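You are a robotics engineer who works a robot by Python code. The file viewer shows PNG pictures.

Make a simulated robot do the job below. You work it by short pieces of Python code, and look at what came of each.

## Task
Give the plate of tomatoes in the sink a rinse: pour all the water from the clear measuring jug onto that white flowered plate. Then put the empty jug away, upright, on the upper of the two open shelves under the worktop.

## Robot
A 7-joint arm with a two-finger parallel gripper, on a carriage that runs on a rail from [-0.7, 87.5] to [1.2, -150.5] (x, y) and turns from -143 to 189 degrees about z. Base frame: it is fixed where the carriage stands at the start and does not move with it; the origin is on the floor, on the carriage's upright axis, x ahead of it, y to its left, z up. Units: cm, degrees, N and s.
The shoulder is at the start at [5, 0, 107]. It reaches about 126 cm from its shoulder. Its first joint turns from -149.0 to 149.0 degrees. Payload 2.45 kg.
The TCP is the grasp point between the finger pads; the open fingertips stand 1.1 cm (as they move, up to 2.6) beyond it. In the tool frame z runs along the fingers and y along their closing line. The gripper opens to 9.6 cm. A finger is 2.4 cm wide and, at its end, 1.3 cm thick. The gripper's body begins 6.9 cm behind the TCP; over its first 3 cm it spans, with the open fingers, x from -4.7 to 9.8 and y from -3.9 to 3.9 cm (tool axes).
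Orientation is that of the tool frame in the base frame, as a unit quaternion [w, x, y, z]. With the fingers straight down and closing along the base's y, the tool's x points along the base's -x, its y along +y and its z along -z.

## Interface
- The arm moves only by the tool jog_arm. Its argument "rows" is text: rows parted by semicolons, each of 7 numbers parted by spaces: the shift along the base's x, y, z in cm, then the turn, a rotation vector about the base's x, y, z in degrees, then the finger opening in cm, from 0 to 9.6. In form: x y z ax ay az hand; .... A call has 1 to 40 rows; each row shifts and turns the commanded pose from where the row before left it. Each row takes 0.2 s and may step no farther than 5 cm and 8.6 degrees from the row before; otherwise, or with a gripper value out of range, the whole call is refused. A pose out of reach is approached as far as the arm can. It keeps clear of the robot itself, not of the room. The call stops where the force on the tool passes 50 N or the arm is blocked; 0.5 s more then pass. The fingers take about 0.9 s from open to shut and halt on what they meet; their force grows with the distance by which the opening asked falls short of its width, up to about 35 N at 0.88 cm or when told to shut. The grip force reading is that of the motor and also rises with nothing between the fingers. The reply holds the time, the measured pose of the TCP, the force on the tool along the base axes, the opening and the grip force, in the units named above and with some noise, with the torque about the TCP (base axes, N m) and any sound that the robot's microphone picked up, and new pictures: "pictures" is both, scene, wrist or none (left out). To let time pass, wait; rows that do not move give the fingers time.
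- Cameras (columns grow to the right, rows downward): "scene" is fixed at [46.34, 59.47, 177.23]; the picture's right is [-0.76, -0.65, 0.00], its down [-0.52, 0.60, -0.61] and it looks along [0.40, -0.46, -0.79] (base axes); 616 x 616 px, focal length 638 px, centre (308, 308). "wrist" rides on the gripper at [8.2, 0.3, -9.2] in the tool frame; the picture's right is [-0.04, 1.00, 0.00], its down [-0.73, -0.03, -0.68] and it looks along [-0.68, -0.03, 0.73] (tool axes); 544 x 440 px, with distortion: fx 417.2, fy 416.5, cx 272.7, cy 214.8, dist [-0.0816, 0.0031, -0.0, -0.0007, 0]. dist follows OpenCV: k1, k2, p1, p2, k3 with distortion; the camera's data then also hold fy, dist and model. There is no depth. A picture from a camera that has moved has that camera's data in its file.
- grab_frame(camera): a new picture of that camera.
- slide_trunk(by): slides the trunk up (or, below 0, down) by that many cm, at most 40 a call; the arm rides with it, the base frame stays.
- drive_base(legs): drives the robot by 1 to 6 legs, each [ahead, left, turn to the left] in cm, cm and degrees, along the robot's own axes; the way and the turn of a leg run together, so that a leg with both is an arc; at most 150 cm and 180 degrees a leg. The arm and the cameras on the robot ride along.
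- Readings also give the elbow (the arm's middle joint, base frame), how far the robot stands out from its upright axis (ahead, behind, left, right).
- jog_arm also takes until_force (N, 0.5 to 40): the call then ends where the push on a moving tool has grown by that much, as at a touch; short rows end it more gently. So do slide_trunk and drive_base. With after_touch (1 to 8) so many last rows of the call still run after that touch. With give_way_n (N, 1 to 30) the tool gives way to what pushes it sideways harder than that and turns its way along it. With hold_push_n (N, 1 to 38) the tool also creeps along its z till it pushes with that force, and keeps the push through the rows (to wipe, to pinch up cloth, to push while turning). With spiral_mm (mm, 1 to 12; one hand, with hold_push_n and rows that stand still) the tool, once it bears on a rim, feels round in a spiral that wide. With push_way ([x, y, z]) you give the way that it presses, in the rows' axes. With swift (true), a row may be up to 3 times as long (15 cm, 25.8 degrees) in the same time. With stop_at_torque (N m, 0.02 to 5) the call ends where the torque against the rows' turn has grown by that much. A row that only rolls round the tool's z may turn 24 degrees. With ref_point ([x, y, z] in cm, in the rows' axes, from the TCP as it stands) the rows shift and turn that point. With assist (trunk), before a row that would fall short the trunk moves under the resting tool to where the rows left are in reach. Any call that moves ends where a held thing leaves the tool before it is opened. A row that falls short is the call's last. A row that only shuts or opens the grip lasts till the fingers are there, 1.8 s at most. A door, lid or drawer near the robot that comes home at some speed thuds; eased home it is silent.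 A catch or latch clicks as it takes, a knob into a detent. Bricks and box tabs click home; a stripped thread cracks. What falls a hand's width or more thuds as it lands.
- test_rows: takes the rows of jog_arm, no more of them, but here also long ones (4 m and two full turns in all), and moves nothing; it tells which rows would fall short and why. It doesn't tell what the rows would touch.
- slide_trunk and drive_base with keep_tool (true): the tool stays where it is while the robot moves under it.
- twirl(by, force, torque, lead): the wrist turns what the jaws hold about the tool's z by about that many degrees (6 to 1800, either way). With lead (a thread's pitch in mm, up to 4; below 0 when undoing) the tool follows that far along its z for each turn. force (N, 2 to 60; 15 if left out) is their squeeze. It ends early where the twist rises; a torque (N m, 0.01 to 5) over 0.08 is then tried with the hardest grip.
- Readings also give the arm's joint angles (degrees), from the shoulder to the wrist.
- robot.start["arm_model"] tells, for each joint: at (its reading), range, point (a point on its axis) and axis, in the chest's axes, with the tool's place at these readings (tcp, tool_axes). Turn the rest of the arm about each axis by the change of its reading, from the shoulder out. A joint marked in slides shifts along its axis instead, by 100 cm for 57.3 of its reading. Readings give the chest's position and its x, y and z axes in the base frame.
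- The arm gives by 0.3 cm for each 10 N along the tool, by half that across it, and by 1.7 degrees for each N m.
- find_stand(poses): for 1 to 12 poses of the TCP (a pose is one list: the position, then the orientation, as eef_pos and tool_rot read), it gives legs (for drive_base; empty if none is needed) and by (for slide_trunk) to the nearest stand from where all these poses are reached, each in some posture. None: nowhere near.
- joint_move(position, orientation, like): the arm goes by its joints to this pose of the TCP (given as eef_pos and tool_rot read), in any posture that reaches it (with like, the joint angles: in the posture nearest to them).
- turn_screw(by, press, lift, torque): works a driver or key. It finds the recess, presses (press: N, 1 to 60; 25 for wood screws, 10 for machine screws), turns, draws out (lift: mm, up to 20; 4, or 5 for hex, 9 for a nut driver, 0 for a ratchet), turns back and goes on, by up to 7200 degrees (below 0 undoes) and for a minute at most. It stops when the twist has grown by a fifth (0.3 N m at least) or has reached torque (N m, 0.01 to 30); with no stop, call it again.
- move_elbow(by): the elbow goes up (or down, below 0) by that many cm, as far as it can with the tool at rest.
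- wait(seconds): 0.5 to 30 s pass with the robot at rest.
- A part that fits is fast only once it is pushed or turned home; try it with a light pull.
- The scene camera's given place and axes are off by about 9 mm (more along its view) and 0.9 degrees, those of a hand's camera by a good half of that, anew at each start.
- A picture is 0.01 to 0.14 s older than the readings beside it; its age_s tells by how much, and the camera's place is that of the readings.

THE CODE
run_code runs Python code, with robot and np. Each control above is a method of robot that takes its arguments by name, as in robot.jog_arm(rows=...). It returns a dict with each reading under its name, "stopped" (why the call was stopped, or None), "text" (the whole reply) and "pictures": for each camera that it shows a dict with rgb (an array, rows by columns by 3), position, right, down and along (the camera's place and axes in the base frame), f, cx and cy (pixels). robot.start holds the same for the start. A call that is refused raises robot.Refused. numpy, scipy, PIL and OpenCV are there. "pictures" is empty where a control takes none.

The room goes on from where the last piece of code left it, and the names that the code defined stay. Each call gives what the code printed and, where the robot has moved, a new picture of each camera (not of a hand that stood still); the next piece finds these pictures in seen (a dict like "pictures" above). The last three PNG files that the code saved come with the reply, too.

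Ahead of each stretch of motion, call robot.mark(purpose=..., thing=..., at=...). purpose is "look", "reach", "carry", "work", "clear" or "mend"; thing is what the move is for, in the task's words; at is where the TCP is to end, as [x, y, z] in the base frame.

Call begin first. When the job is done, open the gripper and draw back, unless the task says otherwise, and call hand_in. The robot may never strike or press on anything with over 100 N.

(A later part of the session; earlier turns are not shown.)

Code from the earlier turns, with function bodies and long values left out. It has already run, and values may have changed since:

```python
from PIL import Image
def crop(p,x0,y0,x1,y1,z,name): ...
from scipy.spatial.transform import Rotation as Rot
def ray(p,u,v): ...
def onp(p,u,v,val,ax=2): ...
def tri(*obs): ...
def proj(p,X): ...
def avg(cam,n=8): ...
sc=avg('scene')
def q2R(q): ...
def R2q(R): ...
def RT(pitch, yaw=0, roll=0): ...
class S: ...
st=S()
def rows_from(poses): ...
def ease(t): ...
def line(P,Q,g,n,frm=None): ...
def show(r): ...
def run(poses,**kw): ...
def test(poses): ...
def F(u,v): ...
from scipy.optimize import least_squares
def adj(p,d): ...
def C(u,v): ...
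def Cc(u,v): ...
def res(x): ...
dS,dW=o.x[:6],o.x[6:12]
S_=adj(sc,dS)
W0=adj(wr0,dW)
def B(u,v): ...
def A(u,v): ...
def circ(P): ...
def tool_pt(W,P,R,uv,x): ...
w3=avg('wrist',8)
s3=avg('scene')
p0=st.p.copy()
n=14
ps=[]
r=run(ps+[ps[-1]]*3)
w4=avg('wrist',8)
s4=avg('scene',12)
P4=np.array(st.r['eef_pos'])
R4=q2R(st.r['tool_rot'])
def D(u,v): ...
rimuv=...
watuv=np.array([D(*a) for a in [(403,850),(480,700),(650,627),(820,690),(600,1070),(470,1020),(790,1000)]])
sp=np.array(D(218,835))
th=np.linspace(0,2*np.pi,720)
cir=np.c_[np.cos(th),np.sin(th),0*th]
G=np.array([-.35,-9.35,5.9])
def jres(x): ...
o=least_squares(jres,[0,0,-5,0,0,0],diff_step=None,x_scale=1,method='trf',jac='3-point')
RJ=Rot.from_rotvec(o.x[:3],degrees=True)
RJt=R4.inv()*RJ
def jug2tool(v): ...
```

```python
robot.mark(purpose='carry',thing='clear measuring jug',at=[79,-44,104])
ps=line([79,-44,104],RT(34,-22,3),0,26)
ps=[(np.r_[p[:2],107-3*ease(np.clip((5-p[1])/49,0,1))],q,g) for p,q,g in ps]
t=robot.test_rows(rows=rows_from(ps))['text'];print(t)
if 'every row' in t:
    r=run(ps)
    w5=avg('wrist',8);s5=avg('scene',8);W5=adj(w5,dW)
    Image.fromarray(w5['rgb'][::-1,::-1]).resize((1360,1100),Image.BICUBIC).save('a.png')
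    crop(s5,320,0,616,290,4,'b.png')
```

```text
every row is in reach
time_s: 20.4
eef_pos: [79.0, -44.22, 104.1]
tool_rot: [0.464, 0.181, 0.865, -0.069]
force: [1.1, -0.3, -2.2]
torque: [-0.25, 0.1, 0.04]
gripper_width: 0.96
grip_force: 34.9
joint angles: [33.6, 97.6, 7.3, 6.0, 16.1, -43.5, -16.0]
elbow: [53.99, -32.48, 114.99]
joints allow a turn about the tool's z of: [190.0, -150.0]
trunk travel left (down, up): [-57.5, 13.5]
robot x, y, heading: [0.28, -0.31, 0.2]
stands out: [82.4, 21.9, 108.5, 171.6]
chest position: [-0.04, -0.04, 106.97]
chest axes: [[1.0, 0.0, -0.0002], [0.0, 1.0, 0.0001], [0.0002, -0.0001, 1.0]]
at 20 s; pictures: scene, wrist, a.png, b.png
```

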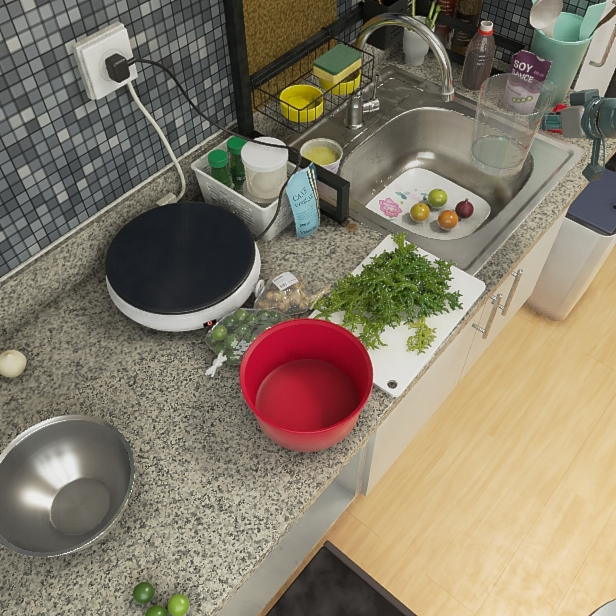

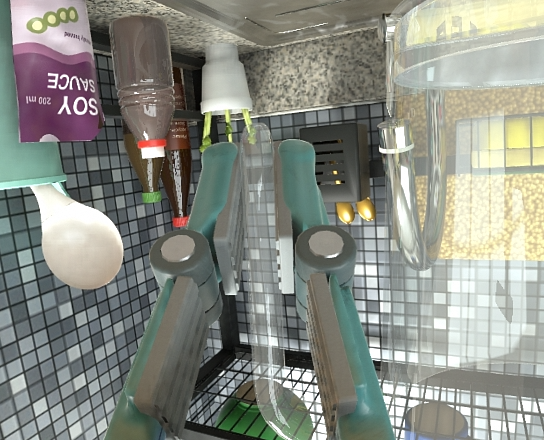

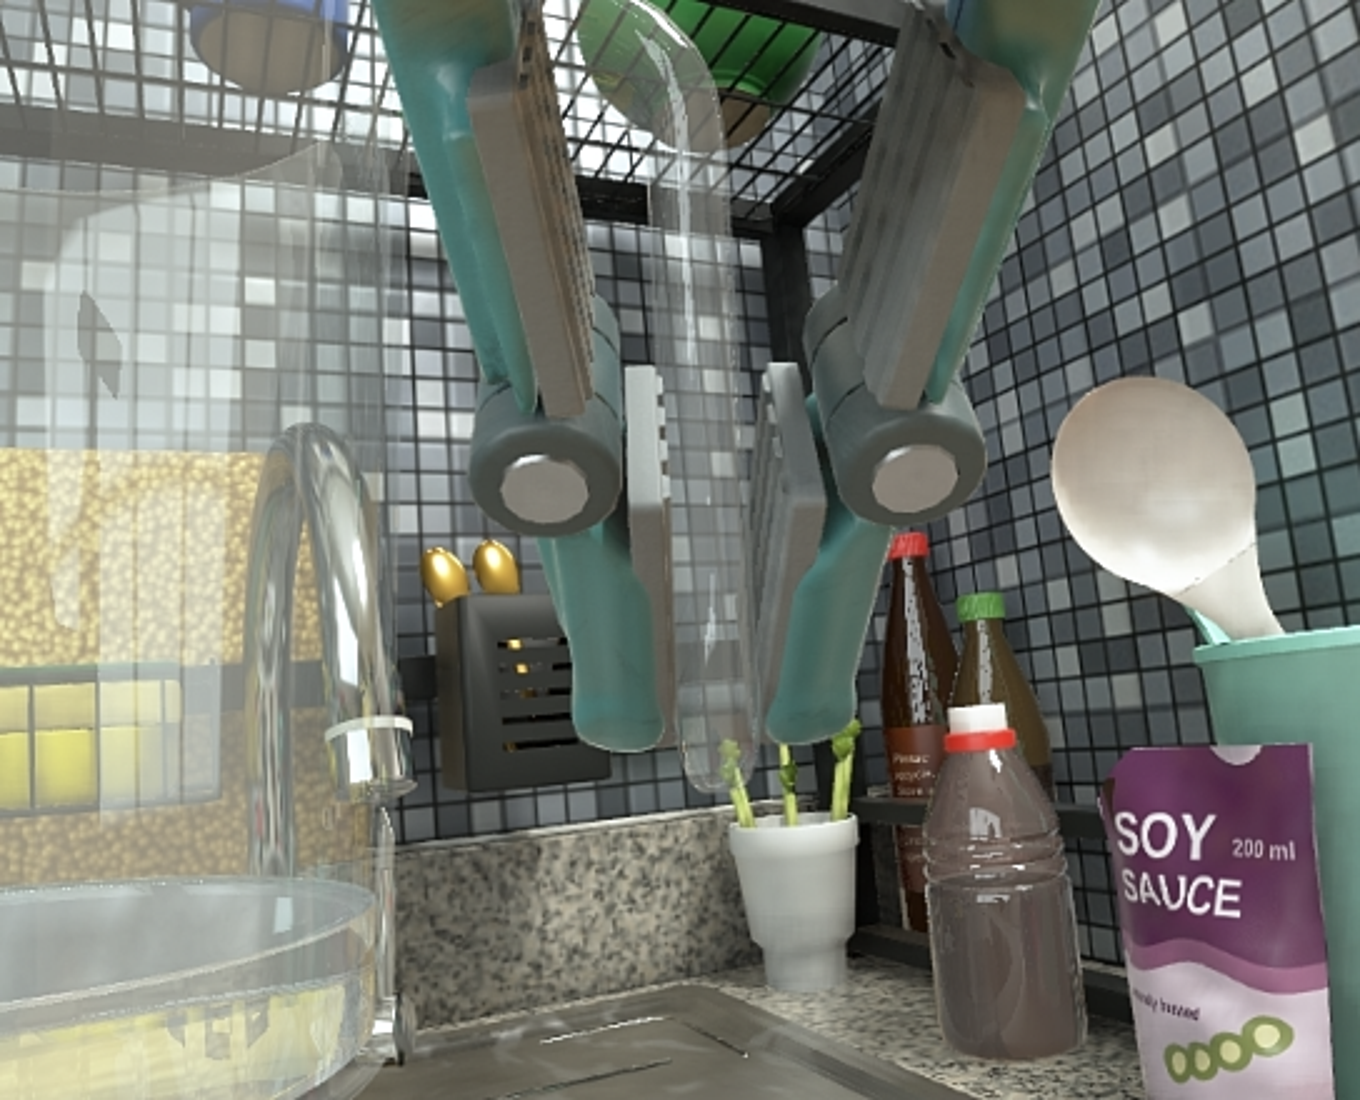

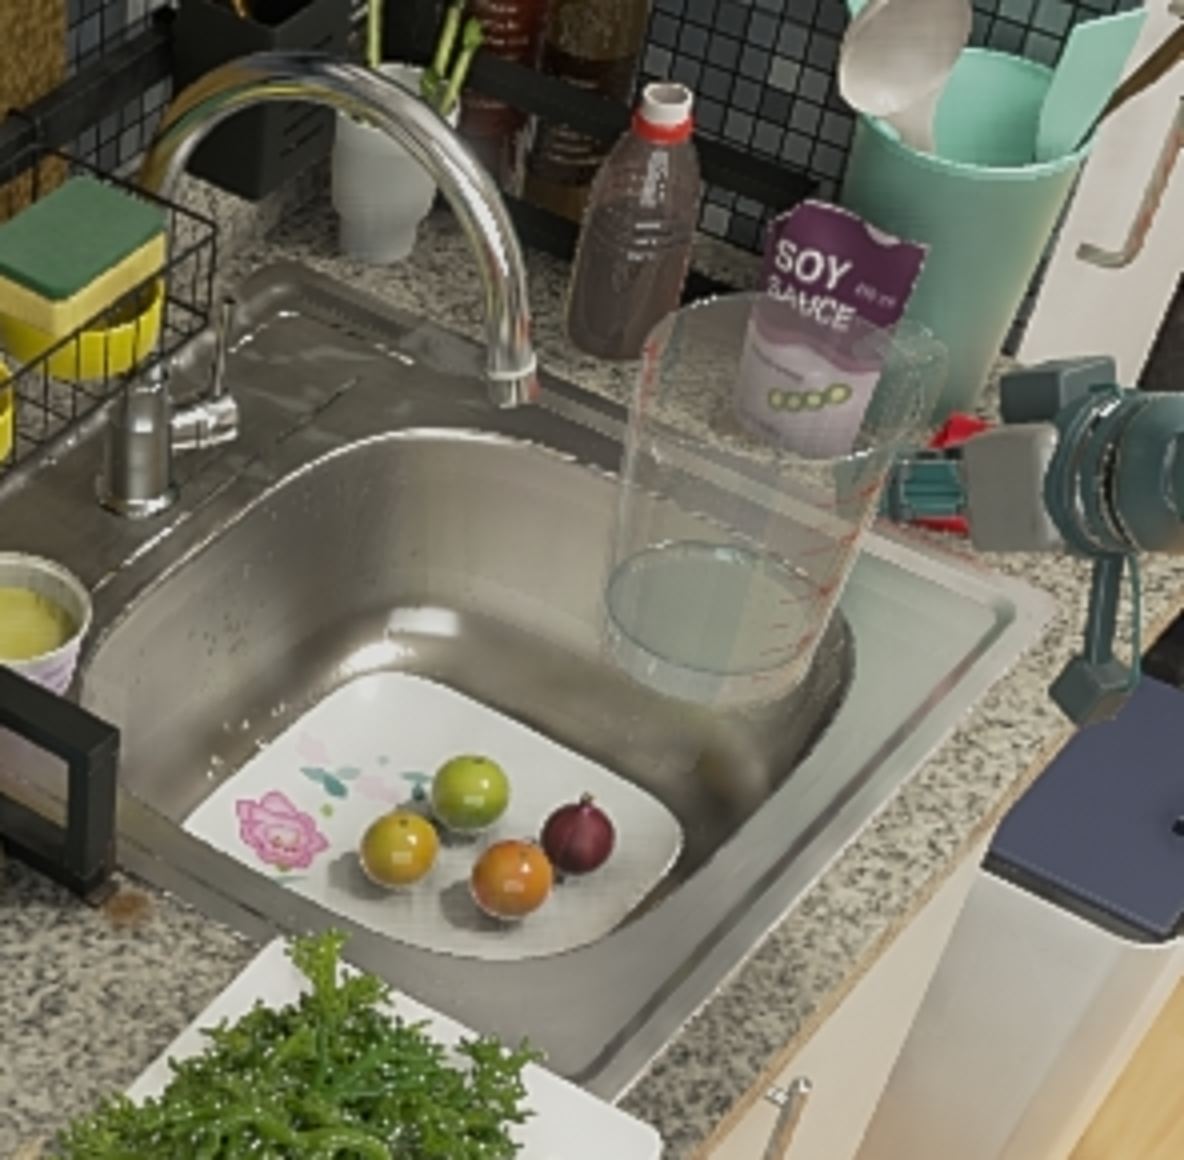

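```python
def E(u,v): return (320+u/4-.5,v/4-.5)
tip,e=tri((S_,*E(514,397)),(W5,*F(378,792)));print('tap tip',tip,e)
print('bottle cap',tri((S_,*E(667,94)),(W5,*F(976,707))))
print('soy',tri((S_,*E(930,246)),(W5,*F(1312,745))))
print('cloth',onp(S_,538,127,86),onp(S_,612,125,86))
tap=np.array([tip+[0,0,0],tip+[.2,0,2],tip+[.8,0,4.5],tip+[2,0,7],tip+[4,0,9.5],tip+[7,0,11]])
tap=np.concatenate([np.linspace(a,b,6) for a,b in zip(tap[:-1],tap[1:])])
c36=cir[::20]
JP=np.concatenate([c36*(4.75+1.05*z/14.6)+[0,0,z] for z in np.linspace(0,14.6,9)]+[[[0,7.3,14.6]]]+[[[x,-9.8,z] for x in(-1,1) for z in np.linspace(3.5,13.5,9)]]+[[[x,y,14] for x in(-1,1) for y in(-6,-7,-8,-9)]])
HP=np.array([[x,y,z] for x in(-1.6,1.6) for y in(-2.3,2.3) for z in(2,0,-3,-6)]+[[x,y,z] for x in(-4.7,4) for y in(-3.9,3.9) for z in(-6.9,-10,-14)]+[[x,y,z] for x in(7,10.2) for y in(-2.5,2.5) for z in(-8,-12)]+[[x,y,-21.7] for x,y in[(6.5,0),(-6.5,0),(0,6.5),(0,-6.5)]])
TP=np.r_[jug2tool(JP),HP]
def sink_clear(X):
    q=np.abs(X[:,:2]-[97.8,-39])-[17.3-9,20.3-9]
    ins=9-(np.linalg.norm(np.maximum(q,0),axis=1)+np.minimum(q.max(1),0))
    up=X[:,2]-86
    return np.where(ins>0,np.where(up>0,np.hypot(ins,up),ins+.12*up),up).min()
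def clear(p,R):
    X=p+R.apply(TP)
    return round(np.linalg.norm(X[:,None]-tap[None],axis=2).min()-1.3,1),round(sink_clear(X),1)
LIP=jug2tool([0,7.27,14.6])
def jpose(lip,phi,yaw):
    Rj=Rot.from_euler('z',yaw,degrees=True)*Rot.from_euler('x',-phi,degrees=True)
    R=Rj*RJt.inv();return np.array(lip)-R.apply(LIP),R,0
print('lip now',st.p+st.R.apply(LIP),(st.R*RJt).as_euler('ZXY',degrees=True))
for lip,phi in [([87,-32,106],15),([89.5,-37,97],35),([91.5,-39.8,89.5],55),([92.3,-40.3,86.5],66),([92.3,-40.3,84.5],75),([92.3,-40.3,82],90),([92.3,-40.3,80.5],105),([92.3,-40.3,80],120)]:
    p,R,_=jpose(lip,phi,-22);print(phi,p,clear(p,R))
```

```text
tap tip [ 98.71 -42.44 100.75] [0.38, 0.38]
bottle cap (array([107.36, -70.61, 101.45]), [0.23, 0.23])
soy (array([ 89.91, -69.36,  99.6 ]), [0.13, 0.13])
cloth [ 87.09 -65.63  86.  ] [ 74.73 -77.21  86.  ]
lip now [ 84.12 -28.22 112.76] [-17.16   0.19  -0.72]
15 [ 79.82 -48.84 101.9 ] (np.float64(8.5), np.float64(6.9))
35 [ 82.21 -54.12  99.41] (np.float64(4.6), np.float64(1.9))
55 [ 84.93 -55.12  98.12] (np.float64(5.7), np.float64(0.6))
66 [ 86.47 -53.81  98.14] (np.float64(5.5), np.float64(1.0))
75 [ 87.22 -51.95  98.3 ] (np.float64(5.4), np.float64(1.3))
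90 [ 88.72 -48.24  98.62] (np.float64(4.9), np.float64(2.4))
105 [ 90.44 -43.97  98.81] (np.float64(4.8), np.float64(2.4))
120 [ 92.27 -39.45  98.74] (np.float64(3.7), np.float64(0.0))
at 20 s; pictures: none, as the robot has not moved
```

```python
from scipy.interpolate import PchipInterpolator as PC
l0=st.p+st.R.apply(LIP)
path=PC([0,15,35,55,66,75,90,105,122],np.array([[*l0,-17.2],[87,-32,107,-19],[90,-37,99,-21],[92.2,-39.6,91.5,-22],[92.6,-40,88.2,-22],[92.6,-40,86.2,-22],[92.6,-40,84,-22],[92.6,-40,83,-22],[92.6,-40,82.7,-22]]))
def pp(phi):
    v=path(phi);return jpose(v[:3],phi,v[3])
print([(f,*map(float,clear(*pp(f)[:2]))) for f in range(0,123,8)])
ps=[pp(58*ease(i/18)) for i in range(1,19)]
test(ps+[pp(f) for f in range(62,123,4)])
robot.mark(purpose='carry',thing='clear measuring jug',at=[float(v) for v in ps[-1][0]])
r=run(ps)
w6=avg('wrist',4);s6=avg('scene',8)
im=Image.fromarray(s6['rgb']).crop((340,60,600,280)).resize((1300,1100),Image.BICUBIC)
from PIL import ImageDraw
d=ImageDraw.Draw(im);L=np.array(r['eef_pos'])+q2R(r['tool_rot']).apply(LIP)
for u,v in proj(S_,[L,[L[0],L[1],72],[L[0]+1.1,L[1]+2.8,72]]):
    u=(u+.5-340)*5;v=(v+.5-60)*5;d.ellipse((u-4,v-4,u+4,v+4),outline='blue')
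im.save('a.png')
```

```text
[(0, 12.0, 12.2), (8, 9.8, 9.8), (16, 8.0, 7.7), (24, 6.2, 5.9), (32, 4.5, 4.4), (40, 3.3, 3.4), (48, 3.4, 2.8), (56, 4.1, 2.4), (64, 4.2, 2.2), (72, 4.0, 2.3), (80, 3.9, 2.7), (88, 4.3, 3.4), (96, 4.3, 4.5), (104, 4.3, 5.0), (112, 3.7, 3.9), (120, 3.1, 2.7)]
every row is in reach
time_s: 24.6
eef_pos: [86.03, -54.58, 100.05]
tool_rot: [0.341, -0.032, 0.795, -0.501]
force: [-0.3, -0.2, -3.3]
torque: [-0.11, 0.09, 0.0]
gripper_width: 0.96
grip_force: 34.5
joint angles: [28.9, 89.1, 9.9, 8.6, -57.9, -28.2, 3.4]
elbow: [64.67, -33.13, 105.71]
joints allow a turn about the tool's z of: [170.0, -170.0]
trunk travel left (down, up): [-57.5, 13.5]
robot x, y, heading: [0.28, -0.31, 0.2]
stands out: [88.9, 21.9, 108.5, 171.6]
chest position: [-0.04, -0.04, 106.97]
chest axes: [[1.0, 0.0, -0.0002], [0.0, 1.0, 0.0001], [0.0002, -0.0001, 1.0]]
at 25 s; pictures: scene, wrist, a.png
```

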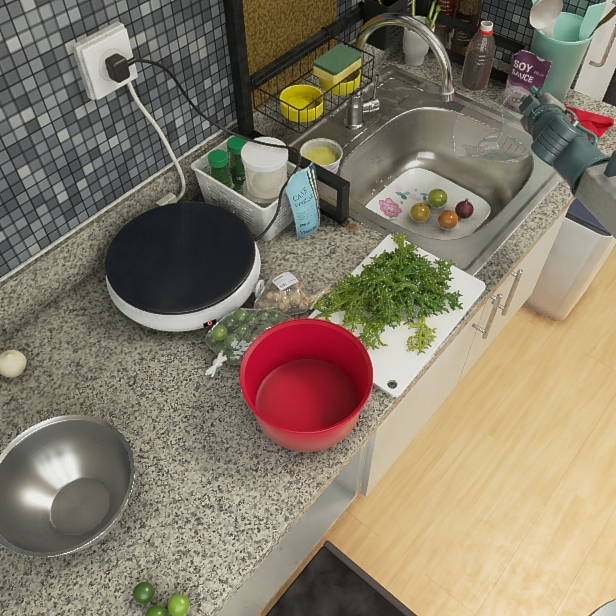

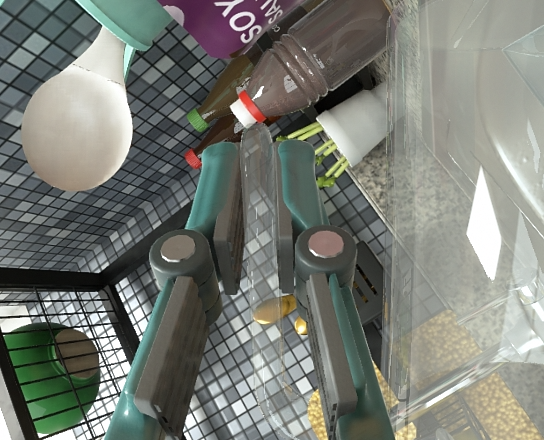

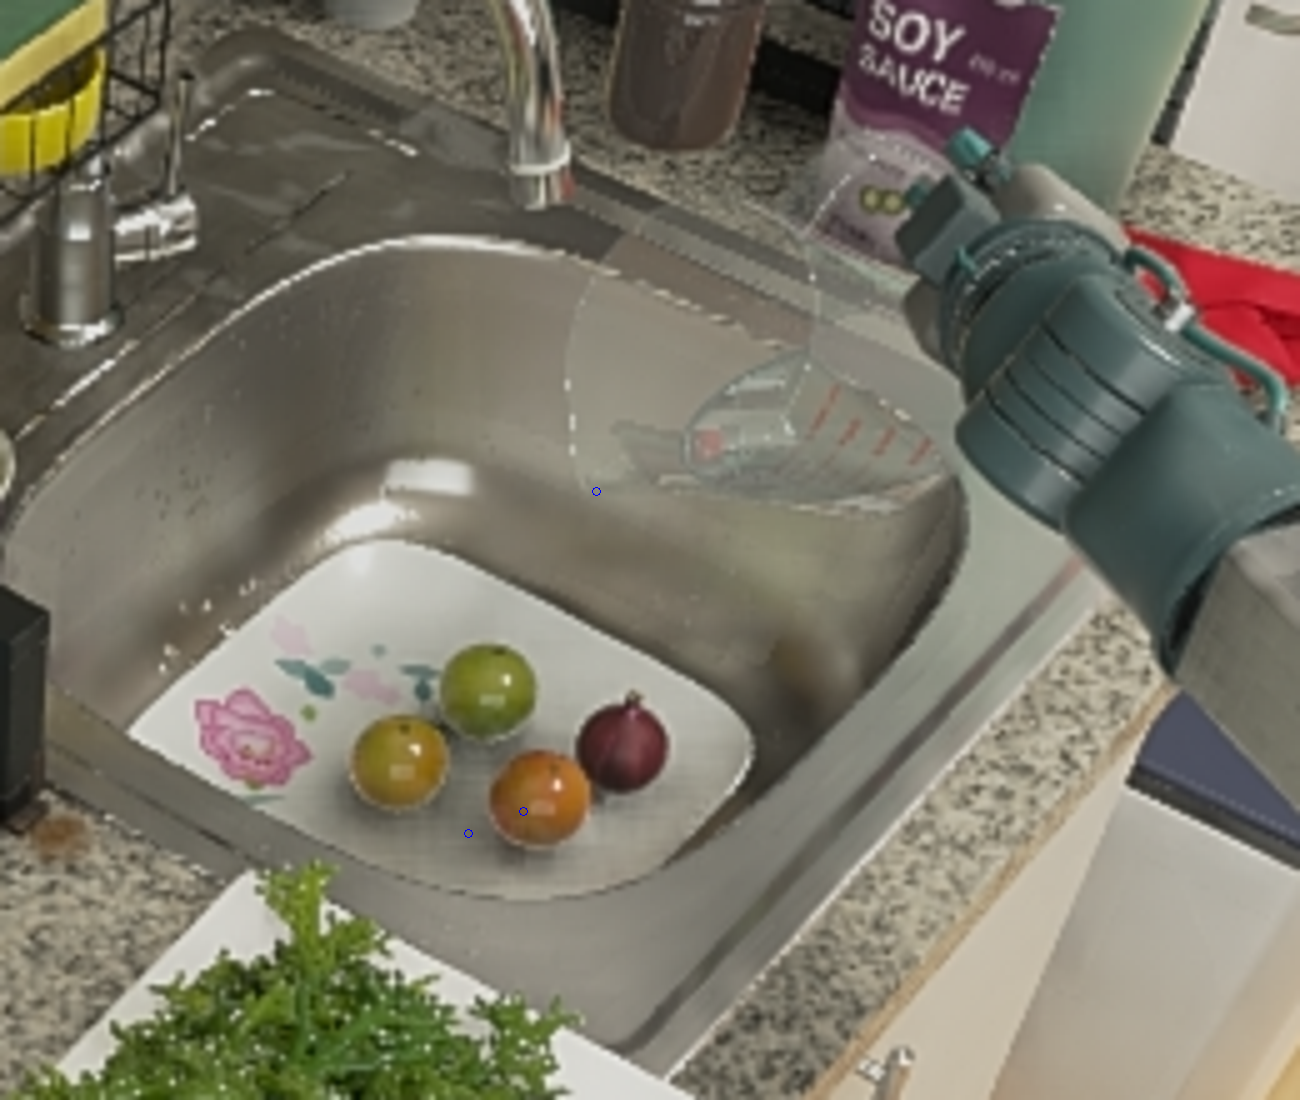

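```python
v58=path(58)
path0=path
path=PC([58,66,75,90,105,122],np.array([v58,[92.8,-40.2,88.4,-22],[92.9,-40.4,86.4,-22],[92.9,-40.4,84.5,-22],[92.9,-40.2,84.5,-22],[92.8,-40,85.7,-22]]))
print([(f,*map(float,clear(*pp(f)[:2]))) for f in range(58,123,8)])
robot.mark(purpose='work',thing='pour the water onto the white flowered plate',at=[float(v) for v in pp(120)[0]])
f1=list(np.linspace(59.5,68,5))+list(np.arange(69,84.1,1))
r=run([pp(f) for f in f1],pictures='scene');m1=r['pictures']['scene']
f2=list(np.arange(85,95.1,1))+[96.5,98.5,101,104,107,110,113,115.5,117.5,119,120]+[120]*12
r=run([pp(f) for f in f2])
s7=avg('scene',4)
crop(m1,340,60,600,280,4,'a.png');crop(s7,340,60,600,280,4,'b.png')
```

```text
[(58, 4.2, 2.3), (66, 4.1, 2.4), (74, 3.9, 2.5), (82, 3.7, 3.1), (90, 3.8, 4.1), (98, 3.9, 5.7), (106, 3.7, 6.3), (114, 3.0, 5.7), (122, 1.9, 5.4)]
time_s: 29.3
eef_pos: [88.8, -49.8, 100.67]
tool_rot: [0.259, -0.142, 0.699, -0.651]
force: [0.8, 0.3, -2.1]
torque: [-0.03, 0.05, 0.0]
gripper_width: 0.96
grip_force: 35.0
joint angles: [23.8, 85.7, 10.0, 8.8, -94.9, -33.1, 16.7]
elbow: [67.81, -27.75, 102.0]
joints allow a turn about the tool's z of: [150.0, -190.0]
trunk travel left (down, up): [-57.5, 13.5]
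robot x, y, heading: [0.28, -0.31, 0.2]
stands out: [91.4, 21.8, 108.5, 171.6]
chest position: [-0.05, -0.04, 106.97]
chest axes: [[1.0, 0.0, -0.0002], [0.0, 1.0, 0.0001], [0.0002, -0.0001, 1.0]]
time_s: 36.1
eef_pos: [92.79, -39.01, 104.17]
tool_rot: [-0.125, 0.285, -0.507, 0.804]
force: [-0.3, 0.6, -1.4]
mean force: [0.03, -0.13, -1.54]
torque: [0.06, 0.0, 0.01]
gripper_width: 0.96
grip_force: 35.1
joint angles: [17.0, 82.9, 10.1, 8.9, -127.9, -43.0, 13.6]
elbow: [70.81, -20.21, 98.45]
joints allow a turn about the tool's z of: [160.0, -180.0]
trunk travel left (down, up): [-57.5, 13.5]
robot x, y, heading: [0.28, -0.31, 0.2]
stands out: [95.4, 21.9, 108.5, 171.6]
chest position: [-0.05, -0.04, 106.97]
chest axes: [[1.0, 0.0, -0.0001], [0.0, 1.0, 0.0001], [0.0001, -0.0001, 1.0]]
at 36 s; pictures: scene, wrist, a.png, b.png
```

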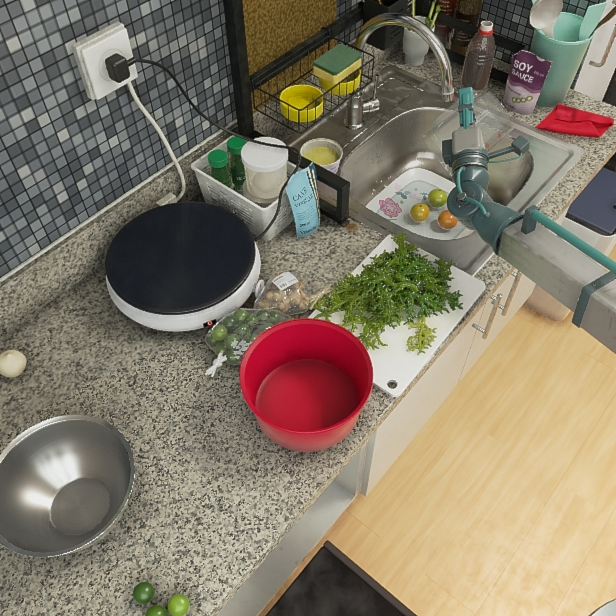

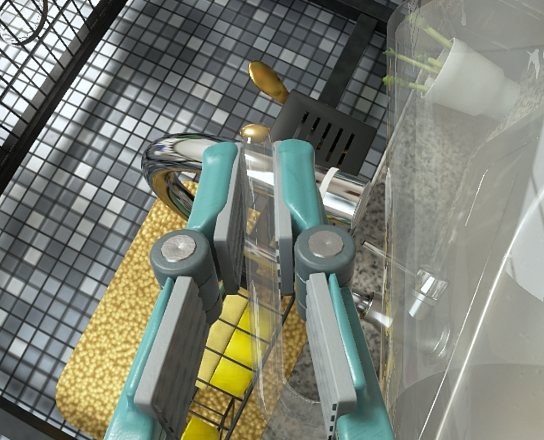

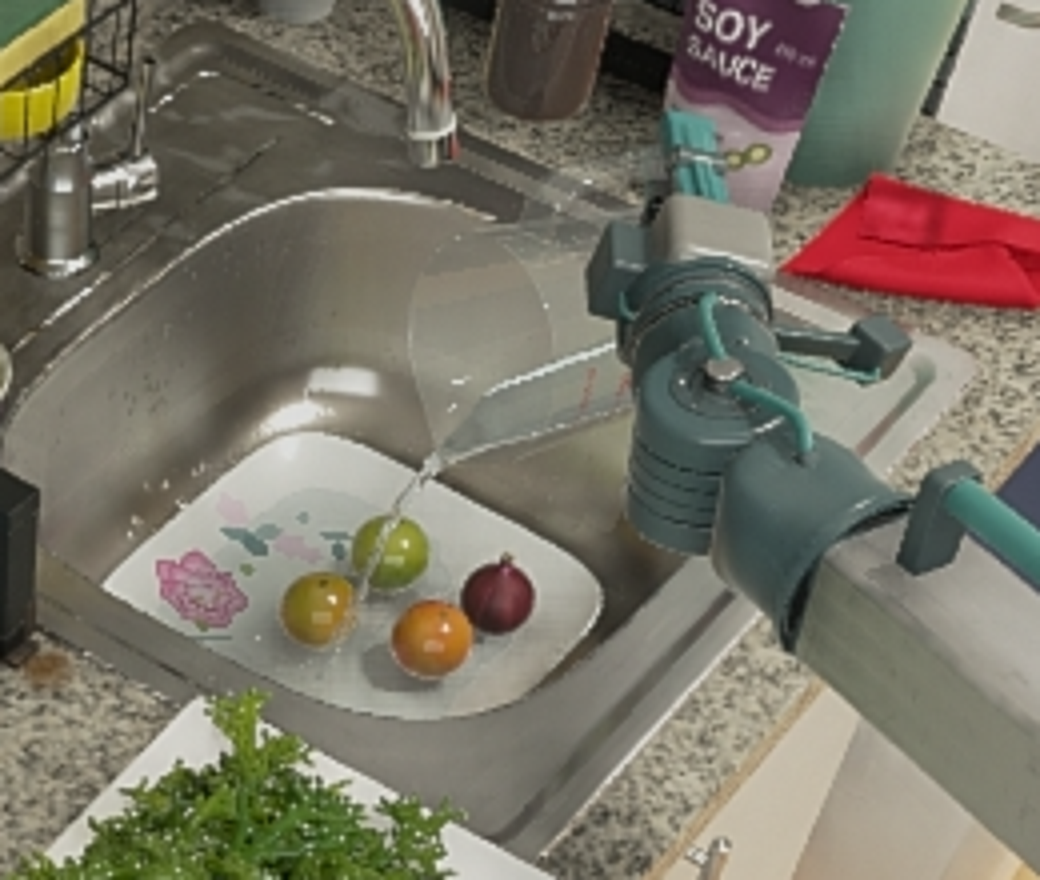

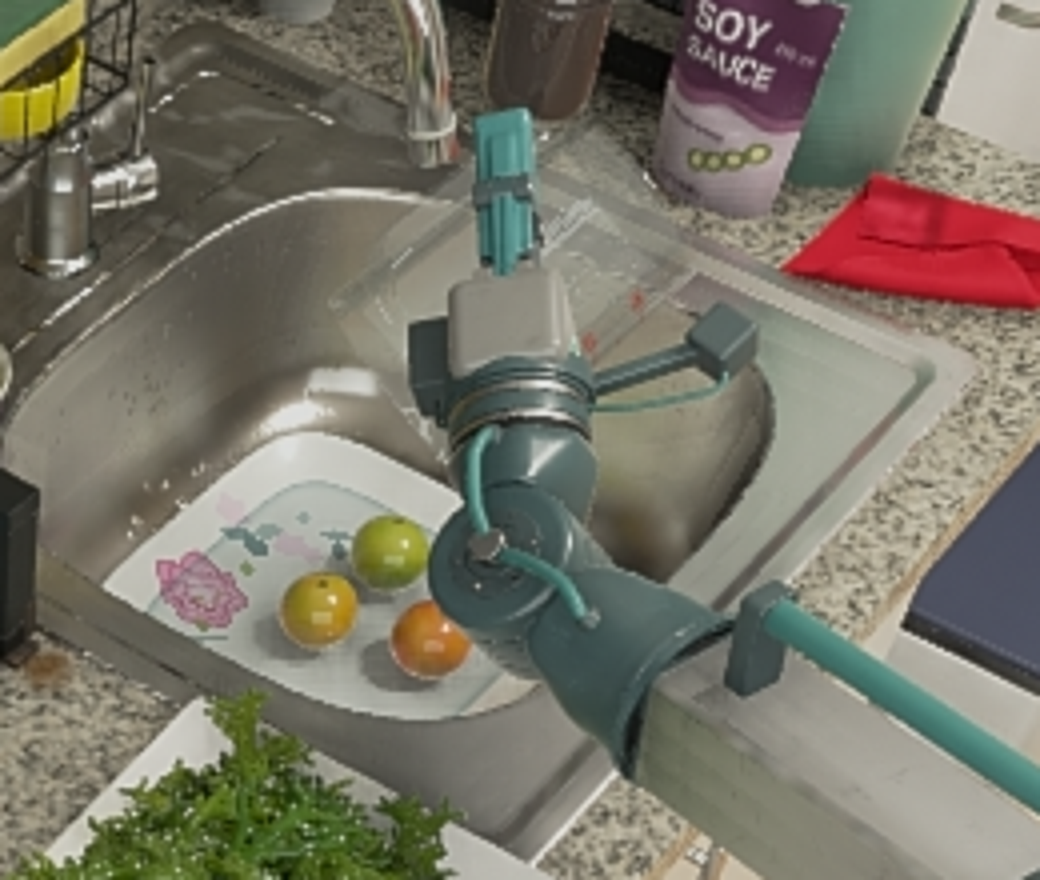

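```python
for x in (76,77,78,79,80):
    print(x,'upper edge',onp(W0,520,38.5,x,0),'lower corner',onp(S_,200+618/4,400+380/4,x,0),'door corner',onp(S_,366,496,x,0))
im=sc['rgb'][440:616,220:460].astype(float)/255
Image.fromarray((np.clip(im**.5,0,1)*255).astype(np.uint8)).resize((1200,880),Image.BICUBIC).save('a.png')
from scipy.interpolate import CubicSpline
from scipy.spatial.transform import RotationSpline
def flow(keys,n):
    P=np.array([k[0] for k in keys]);Rs=Rot.concatenate([k[1] for k in keys])
    d=np.maximum(np.linalg.norm(np.diff(P,axis=0),axis=1)/5,np.degrees((Rs[1:]*Rs[:-1].inv()).magnitude())/8.6)
    u=np.r_[0,np.cumsum(d)];cp=PC(u,P);cr=RotationSpline(u,Rs)
    v=np.minimum(1,np.minimum(np.arange(n)+.5,n-np.arange(n)-.5)/4);t=np.cumsum(v)/v.sum()*u[-1]
    return [(cp(a),cr(min(a,u[-1])),keys[-1][2]) for a in t]
keys=[pp(f) for f in (120,105,90)]+[jpose([91.5,-40,88],72,-22),jpose([88.5,-38.5,95.5],50,-21),jpose([85,-32,105],25,-19),jpose([79,-16,114],4,-14),([73,-10,107],RT(34,-13,3),0),([69,8,107],RT(34,-11,3),0),([63,21,106.5],RT(34,-10,3),0),([58.5,27,105.5],RT(34,-10,3),0)]
ps=flow(keys,40)
print([tuple(map(float,clear(p,R))) for p,R,g in ps[:24]])
print(np.array([np.linalg.norm(p+R.apply([0,0,-21.66])-[5,0,107]) for p,R,g in ps]))
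A_=np.array([[float(x) for x in r_.split()] for r_ in rows_from(ps).split(';')]);print(np.linalg.norm(A_[:,:3],axis=1).max(),np.linalg.norm(A_[:,3:6],axis=1).max())
test(ps)
```

```text
76 upper edge [76.    6.33 60.94] lower corner [76.   10.3  30.35] door corner [76.    4.62 18.41]
77 upper edge [77.    7.94 58.19] lower corner [77.    8.63 25.32] door corner [77.    2.76 12.96]
78 upper edge [78.    9.54 55.45] lower corner [78.    6.96 20.28] door corner [78.    0.89  7.52]
79 upper edge [79.   11.14 52.71] lower corner [79.    5.29 15.25] door corner [79.   -0.97  2.08]
80 upper edge [80.   12.75 49.97] lower corner [80.    3.62 10.22] door corner [80.   -2.84 -3.37]
[(2.3, 5.5), (2.6, 5.6), (3.0, 5.9), (3.6, 6.2), (3.9, 6.2), (3.8, 4.7), (3.6, 3.8), (3.5, 3.0), (3.9, 2.3), (4.3, 1.9), (4.6, 1.9), (4.9, 2.3), (5.4, 2.9), (6.3, 3.7), (7.5, 4.8), (9.1, 6.0), (10.7, 7.4), (12.6, 9.1), (15.1, 10.7), (18.2, 12.2), (21.4, 13.3), (23.8, 14.1), (25.6, 14.6), (27.8, 14.9)]
[79.15 79.11 79.04 78.94 78.9  78.9  78.66 78.2  77.6  76.9  76.16 75.42
 74.7  73.77 72.61 71.31 69.9  67.9  65.47 62.97 60.74 58.94 57.32 55.86
 54.58 53.46 52.49 51.62 50.8  50.08 49.49 49.07 48.76 48.43 48.16 47.99
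 47.82 47.64 47.54 47.51]
4.320366990198865 6.663143788032793
every row is in reach
at 36 s; pictures: scene, wrist, a.png
```

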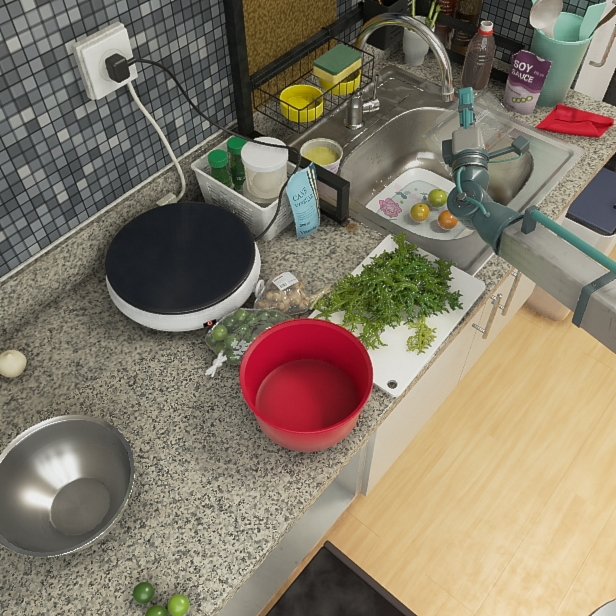

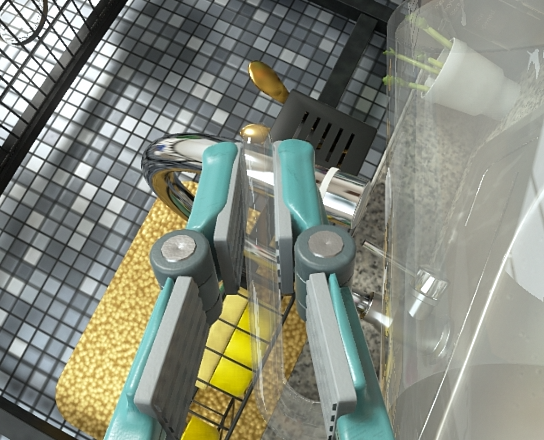

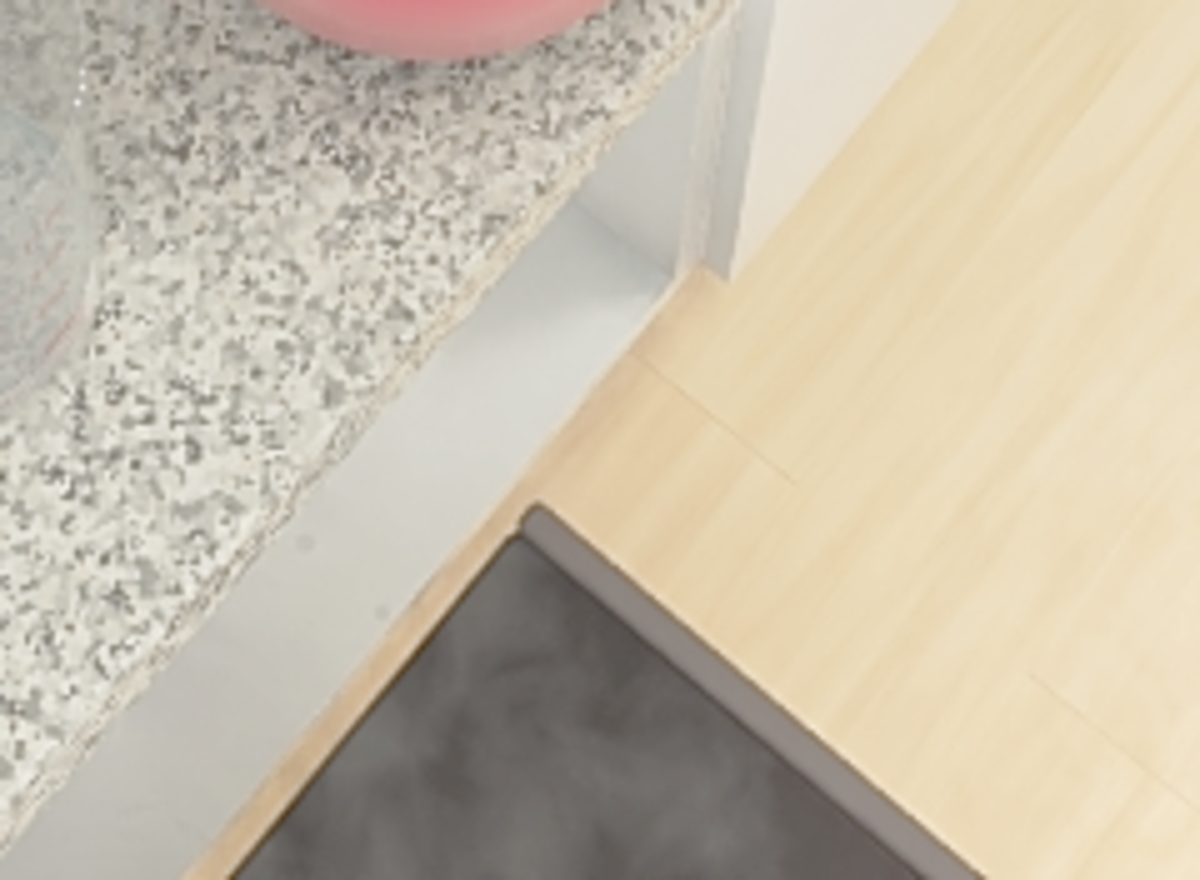

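```python
robot.mark(purpose='carry',thing='empty jug',at=[58.5,27,65.5])
r=run(ps)
if not r['stopped']:
    s8=avg('scene',8);P8=np.array(r['eef_pos']);R8=q2R(r['tool_rot'])
    crop(s8,290,440,490,616,6,'b.png')
    X=P8+R8.apply(TP);print('max x',X[:,0].max())
    if X[:,0].max()<66.5:
        r=robot.slide_trunk(by=-40);print(r['text']);st.r=r;st.p=st.p+[0,0,-40]
        w9=avg('wrist',8);W9=adj(w9,dW)
        Image.fromarray(w9['rgb'][::-1,::-1]).resize((1360,1100),Image.BICUBIC).save('a.png')
```

```text
time_s: 44.6
eef_pos: [58.41, 27.07, 105.5]
tool_rot: [0.47, 0.088, 0.878, -0.021]
force: [-0.2, 0.4, -2.1]
torque: [-0.13, 0.01, 0.03]
gripper_width: 0.96
grip_force: 34.5
joint angles: [-39.7, 102.7, 0.8, 0.1, -42.9, -65.4, 56.3]
elbow: [33.32, 23.24, 115.17]
joints allow a turn about the tool's z of: [110.0, -220.0]
trunk travel left (down, up): [-57.5, 13.5]
robot x, y, heading: [0.28, -0.31, 0.2]
stands out: [61.5, 21.8, 108.5, 171.6]
chest position: [-0.05, -0.03, 106.97]
chest axes: [[1.0, 0.0, -0.0001], [0.0, 1.0, 0.0], [0.0001, 0.0, 1.0]]
max x 65.2716858470069
time_s: 50.2
eef_pos: [58.48, 27.0, 65.53]
tool_rot: [0.469, 0.091, 0.878, -0.018]
force: [0.0, 0.0, -1.9]
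torque: [-0.09, 0.06, 0.0]
gripper_width: 0.96
grip_force: 35.0
joint angles: [-39.7, 102.9, 0.7, 0.2, -42.6, -65.3, 56.3]
elbow: [33.09, 23.46, 75.01]
trunk travel left (down, up): [-17.5, 53.5]
robot x, y, heading: [0.28, -0.31, 0.2]
stands out: [61.5, 21.8, 108.5, 171.6]
chest position: [-0.01, -0.05, 66.97]
chest axes: [[1.0, 0.0, -0.0001], [0.0, 1.0, 0.0], [0.0001, 0.0, 1.0]]
at 50 s; pictures: scene, wrist, b.png, a.png
```

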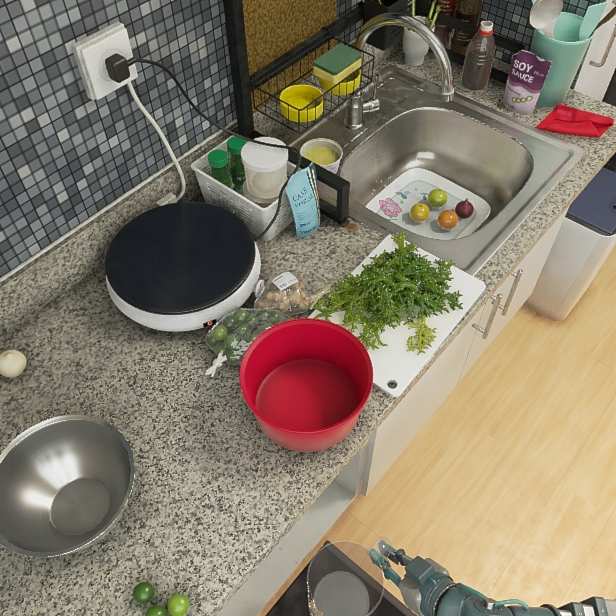

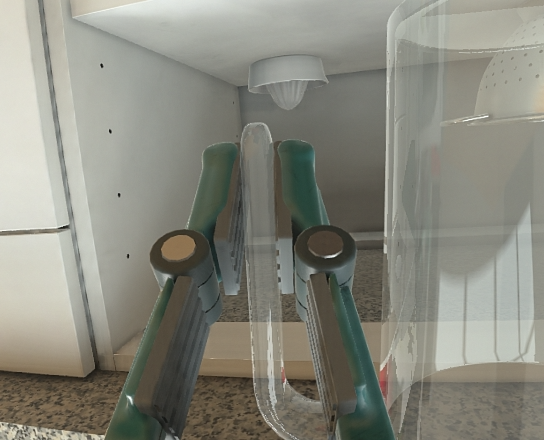

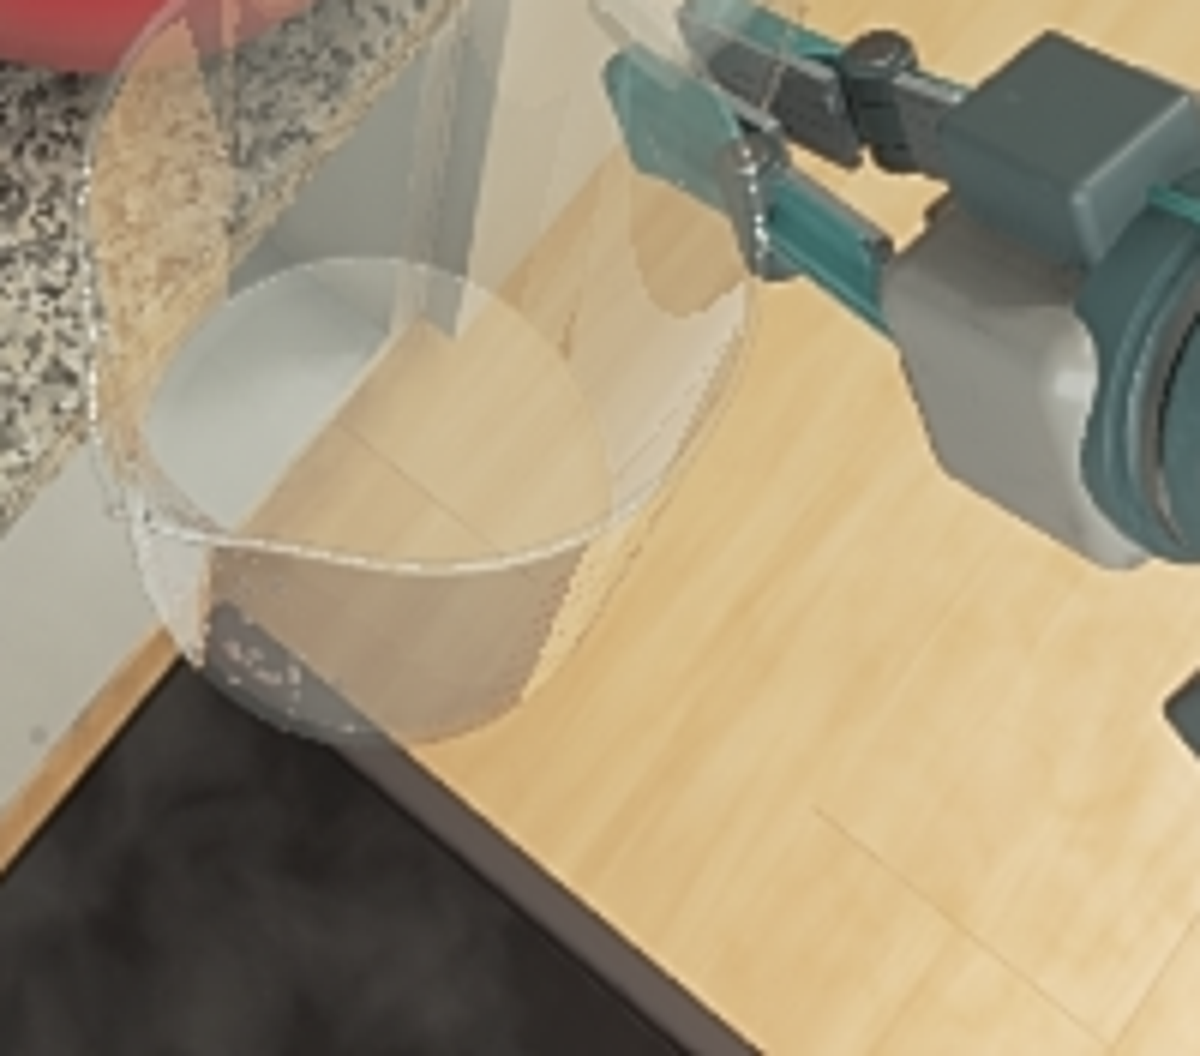

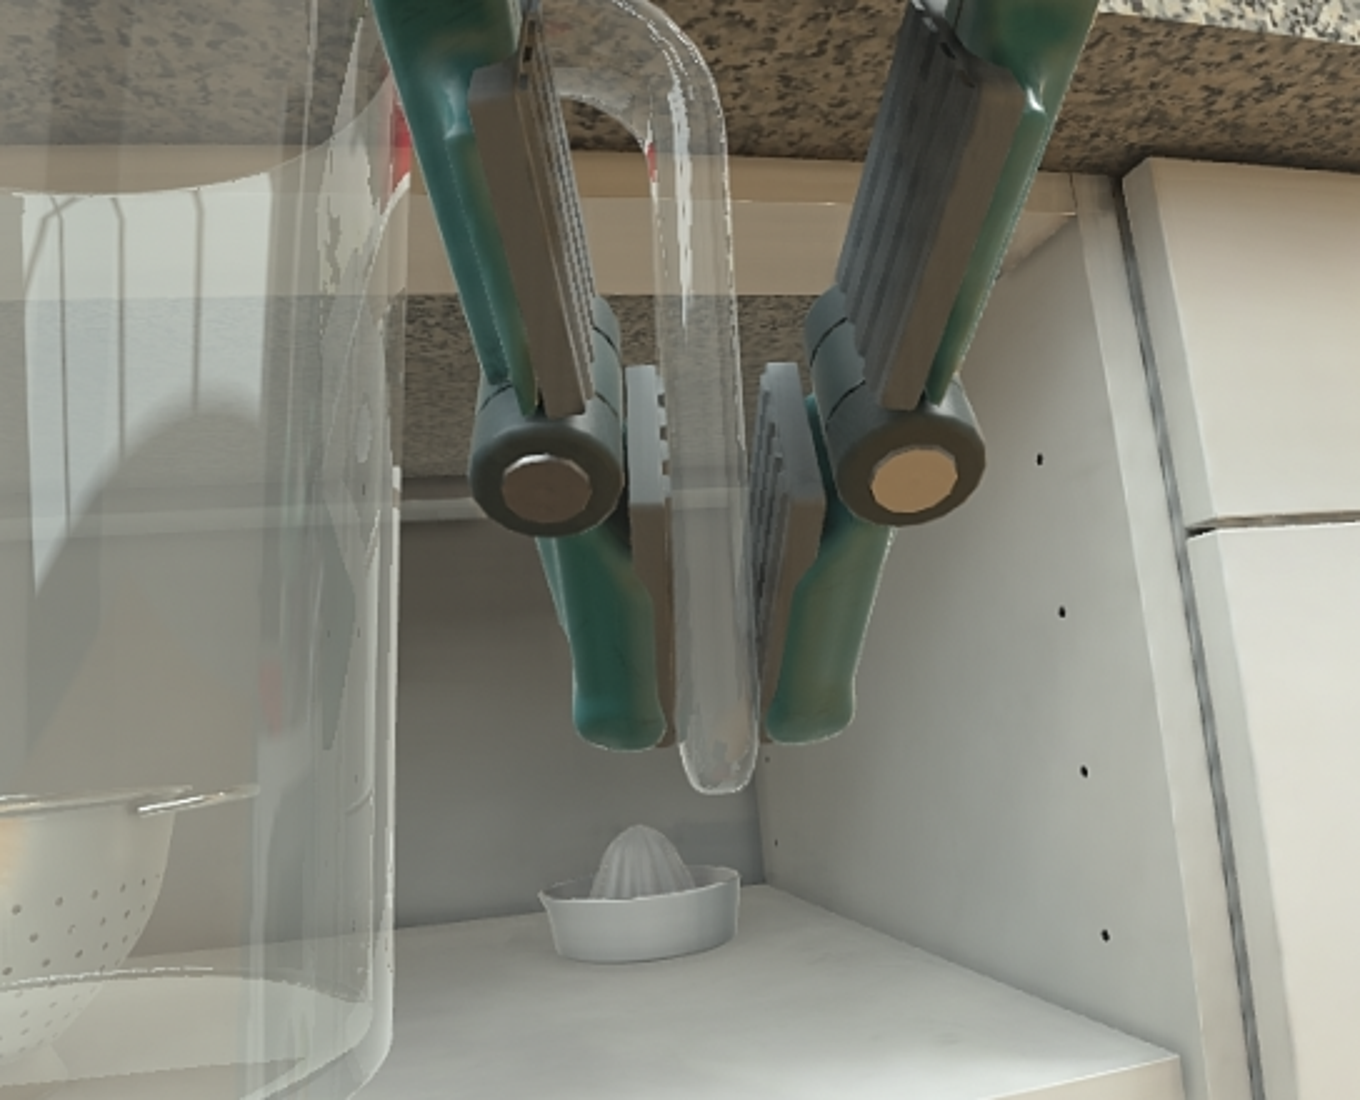

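```python
for x in (78,79,80,81,82):
    print(x,'corner',onp(W9,*F(1178,1057),x,0),'W0',onp(W0,520,38.5,x,0),'rail',onp(W9,*F(1073,213),x,0),onp(W9,*F(1070,174),x,0))
for z in (48,49,50,51):
    print(z,[(n,onp(W9,*F(*uv),z)) for n,uv in [('corner',(1178,1057)),('edge',(950,1098)),('back',(765,884)),('juicer front',(640,962)),('col foot',(70,1082))]])
for x in (90,95,100): print(onp(W9,*F(255,790),x,0),onp(W9,*F(185,795),x,0))
# jug pose in the hand, empty
def D8(u,v): return (290+u/6-.5,440+v/6-.5)
rimuv=np.array([D8(*a) for a in [(85,185),(115,75),(440,572),(540,552),(620,510),(700,420),(752,290),(757,200)]])
watuv=np.array([D8(*a) for a in [(145,420),(230,300),(370,258),(500,300),(580,400),(610,500)]])
def jres2(x):
    R=Rot.from_rotvec(x[:3],degrees=True);T=lambda v:P8+x[3:]+R.apply(np.array(v)-G)
    a=proj(S_,T(cir*5.79+[0,0,14.6]));b=proj(S_,T([0,0,.3])+cir*4.65)
    return np.r_[[np.linalg.norm(a-u,axis=1).min() for u in rimuv],[np.linalg.norm(b-u,axis=1).min() for u in watuv],x[3:]/.3]
o=least_squares(jres2,[0,0,-5,0,0,0],jac='3-point');print(o.x,o.cost,(R8*RJt).as_rotvec(degrees=True))
```

```text
78 corner [78.    8.03 50.98] W0 [78.    9.54 55.45] rail [78.    7.2  80.52] [78.    7.03 82.1 ]
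79 corner [79.    7.32 50.57] W0 [79.   11.14 52.71] rail [79.    6.46 81.05] [79.    6.28 82.69]
80 corner [80.    6.61 50.16] W0 [80.   12.75 49.97] rail [80.    5.73 81.59] [80.    5.54 83.28]
81 corner [81.    5.9  49.75] W0 [81.   14.35 47.22] rail [81.    4.99 82.13] [81.    4.8  83.87]
82 corner [82.    5.19 49.34] W0 [82.   15.95 44.48] rail [82.    4.25 82.67] [82.    4.05 84.46]
48 [('corner', array([85.28,  2.85, 48.  ])), ('edge', array([86.09, 12.66, 48.  ])), ('back', array([140.26,   4.11,  48.  ])), ('juicer front', array([116.81,  19.63,  48.  ])), ('col foot', array([105.48,  50.94,  48.  ]))]
49 [('corner', array([82.84,  4.59, 49.  ])), ('edge', array([83.59, 13.77, 49.  ])), ('back', array([134.32,   5.76,  49.  ])), ('juicer front', array([112.36,  20.3 ,  49.  ])), ('col foot', array([101.75,  49.62,  49.  ]))]
50 [('corner', array([80.4 ,  6.33, 50.  ])), ('edge', array([81.1 , 14.89, 50.  ])), ('back', array([128.38,   7.42,  50.  ])), ('juicer front', array([107.92,  20.97,  50.  ])), ('col foot', array([98.02, 48.3 , 50.  ]))]
51 [('corner', array([77.95,  8.06, 51.  ])), ('edge', array([78.6, 16. , 51. ])), ('back', array([122.44,   9.08,  51.  ])), ('juicer front', array([103.47,  21.64,  51.  ])), ('col foot', array([94.3 , 46.98, 51.  ]))]
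[90.   38.15 62.35] [90.   40.77 62.39]
[95.   39.08 62.19] [95.   42.   62.24]
[100.    40.    62.03] [100.    43.23  62.08]
[-1.22 -1.48 -9.95  0.06 -0.14  0.07] 2.8643558210695224 [-0.23 -0.77 -5.21]
at 50 s; pictures: none, as the robot has not moved
```

```python
robot.mark(purpose='carry',thing='empty jug',at=[90,18,55.9])
Rp=RT(34,-6,3.3)
ps=flow([(st.p,st.R,0),([72,21,61],RT(34,-8,3.1),0),([86,18.3,59],Rp,0),([90,18,57.4],Rp,0)],17)
r=run(ps)
if not r['stopped']:
    r=run([(np.array([90,18,57.4-.2*i]),Rp,0) for i in range(1,15)],until_force=2.5)
w10=avg('wrist',8);W10=adj(w10,dW)
Image.fromarray(w10['rgb'][::-1,::-1]).resize((1360,1100),Image.BICUBIC).save('a.png')
```

```text
time_s: 54.0
eef_pos: [90.04, 18.15, 57.38]
tool_rot: [0.47, 0.061, 0.881, -0.002]
force: [0.2, -0.9, -1.8]
torque: [-0.12, 0.0, 0.01]
gripper_width: 0.96
grip_force: 34.7
joint angles: [-16.1, 92.1, 7.0, 6.6, -26.0, -40.7, 35.7]
elbow: [62.31, 16.56, 68.91]
joints allow a turn about the tool's z of: [130.0, -200.0]
trunk travel left (down, up): [-17.5, 53.5]
robot x, y, heading: [0.28, -0.31, 0.2]
stands out: [92.9, 21.9, 108.5, 171.6]
chest position: [-0.0, -0.05, 66.98]
chest axes: [[1.0, 0.0, -0.0002], [0.0, 1.0, 0.0], [0.0002, 0.0, 1.0]]
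time_s: 56.4
eef_pos: [89.89, 18.07, 55.83]
tool_rot: [0.469, 0.06, 0.881, -0.001]
force: [-0.1, 0.1, -1.2]
torque: [-0.12, 0.02, 0.01]
gripper_width: 0.96
grip_force: 34.3
joint angles: [-16.1, 90.8, 7.0, 6.6, -26.7, -39.7, 36.5]
elbow: [62.39, 16.59, 67.62]
joints allow a turn about the tool's z of: [130.0, -210.0]
trunk travel left (down, up): [-17.5, 53.5]
robot x, y, heading: [0.28, -0.31, 0.2]
stands out: [92.9, 21.8, 108.5, 171.6]
chest position: [-0.0, -0.05, 66.97]
chest axes: [[1.0, 0.0001, -0.0001], [-0.0001, 1.0, 0.0], [0.0001, 0.0, 1.0]]
stopped in row 10: the force on the tool changed by as much as was asked; the commanded pose now lies on the row's line, as far along as the tool got
at 56 s; pictures: scene, wrist, a.png
```

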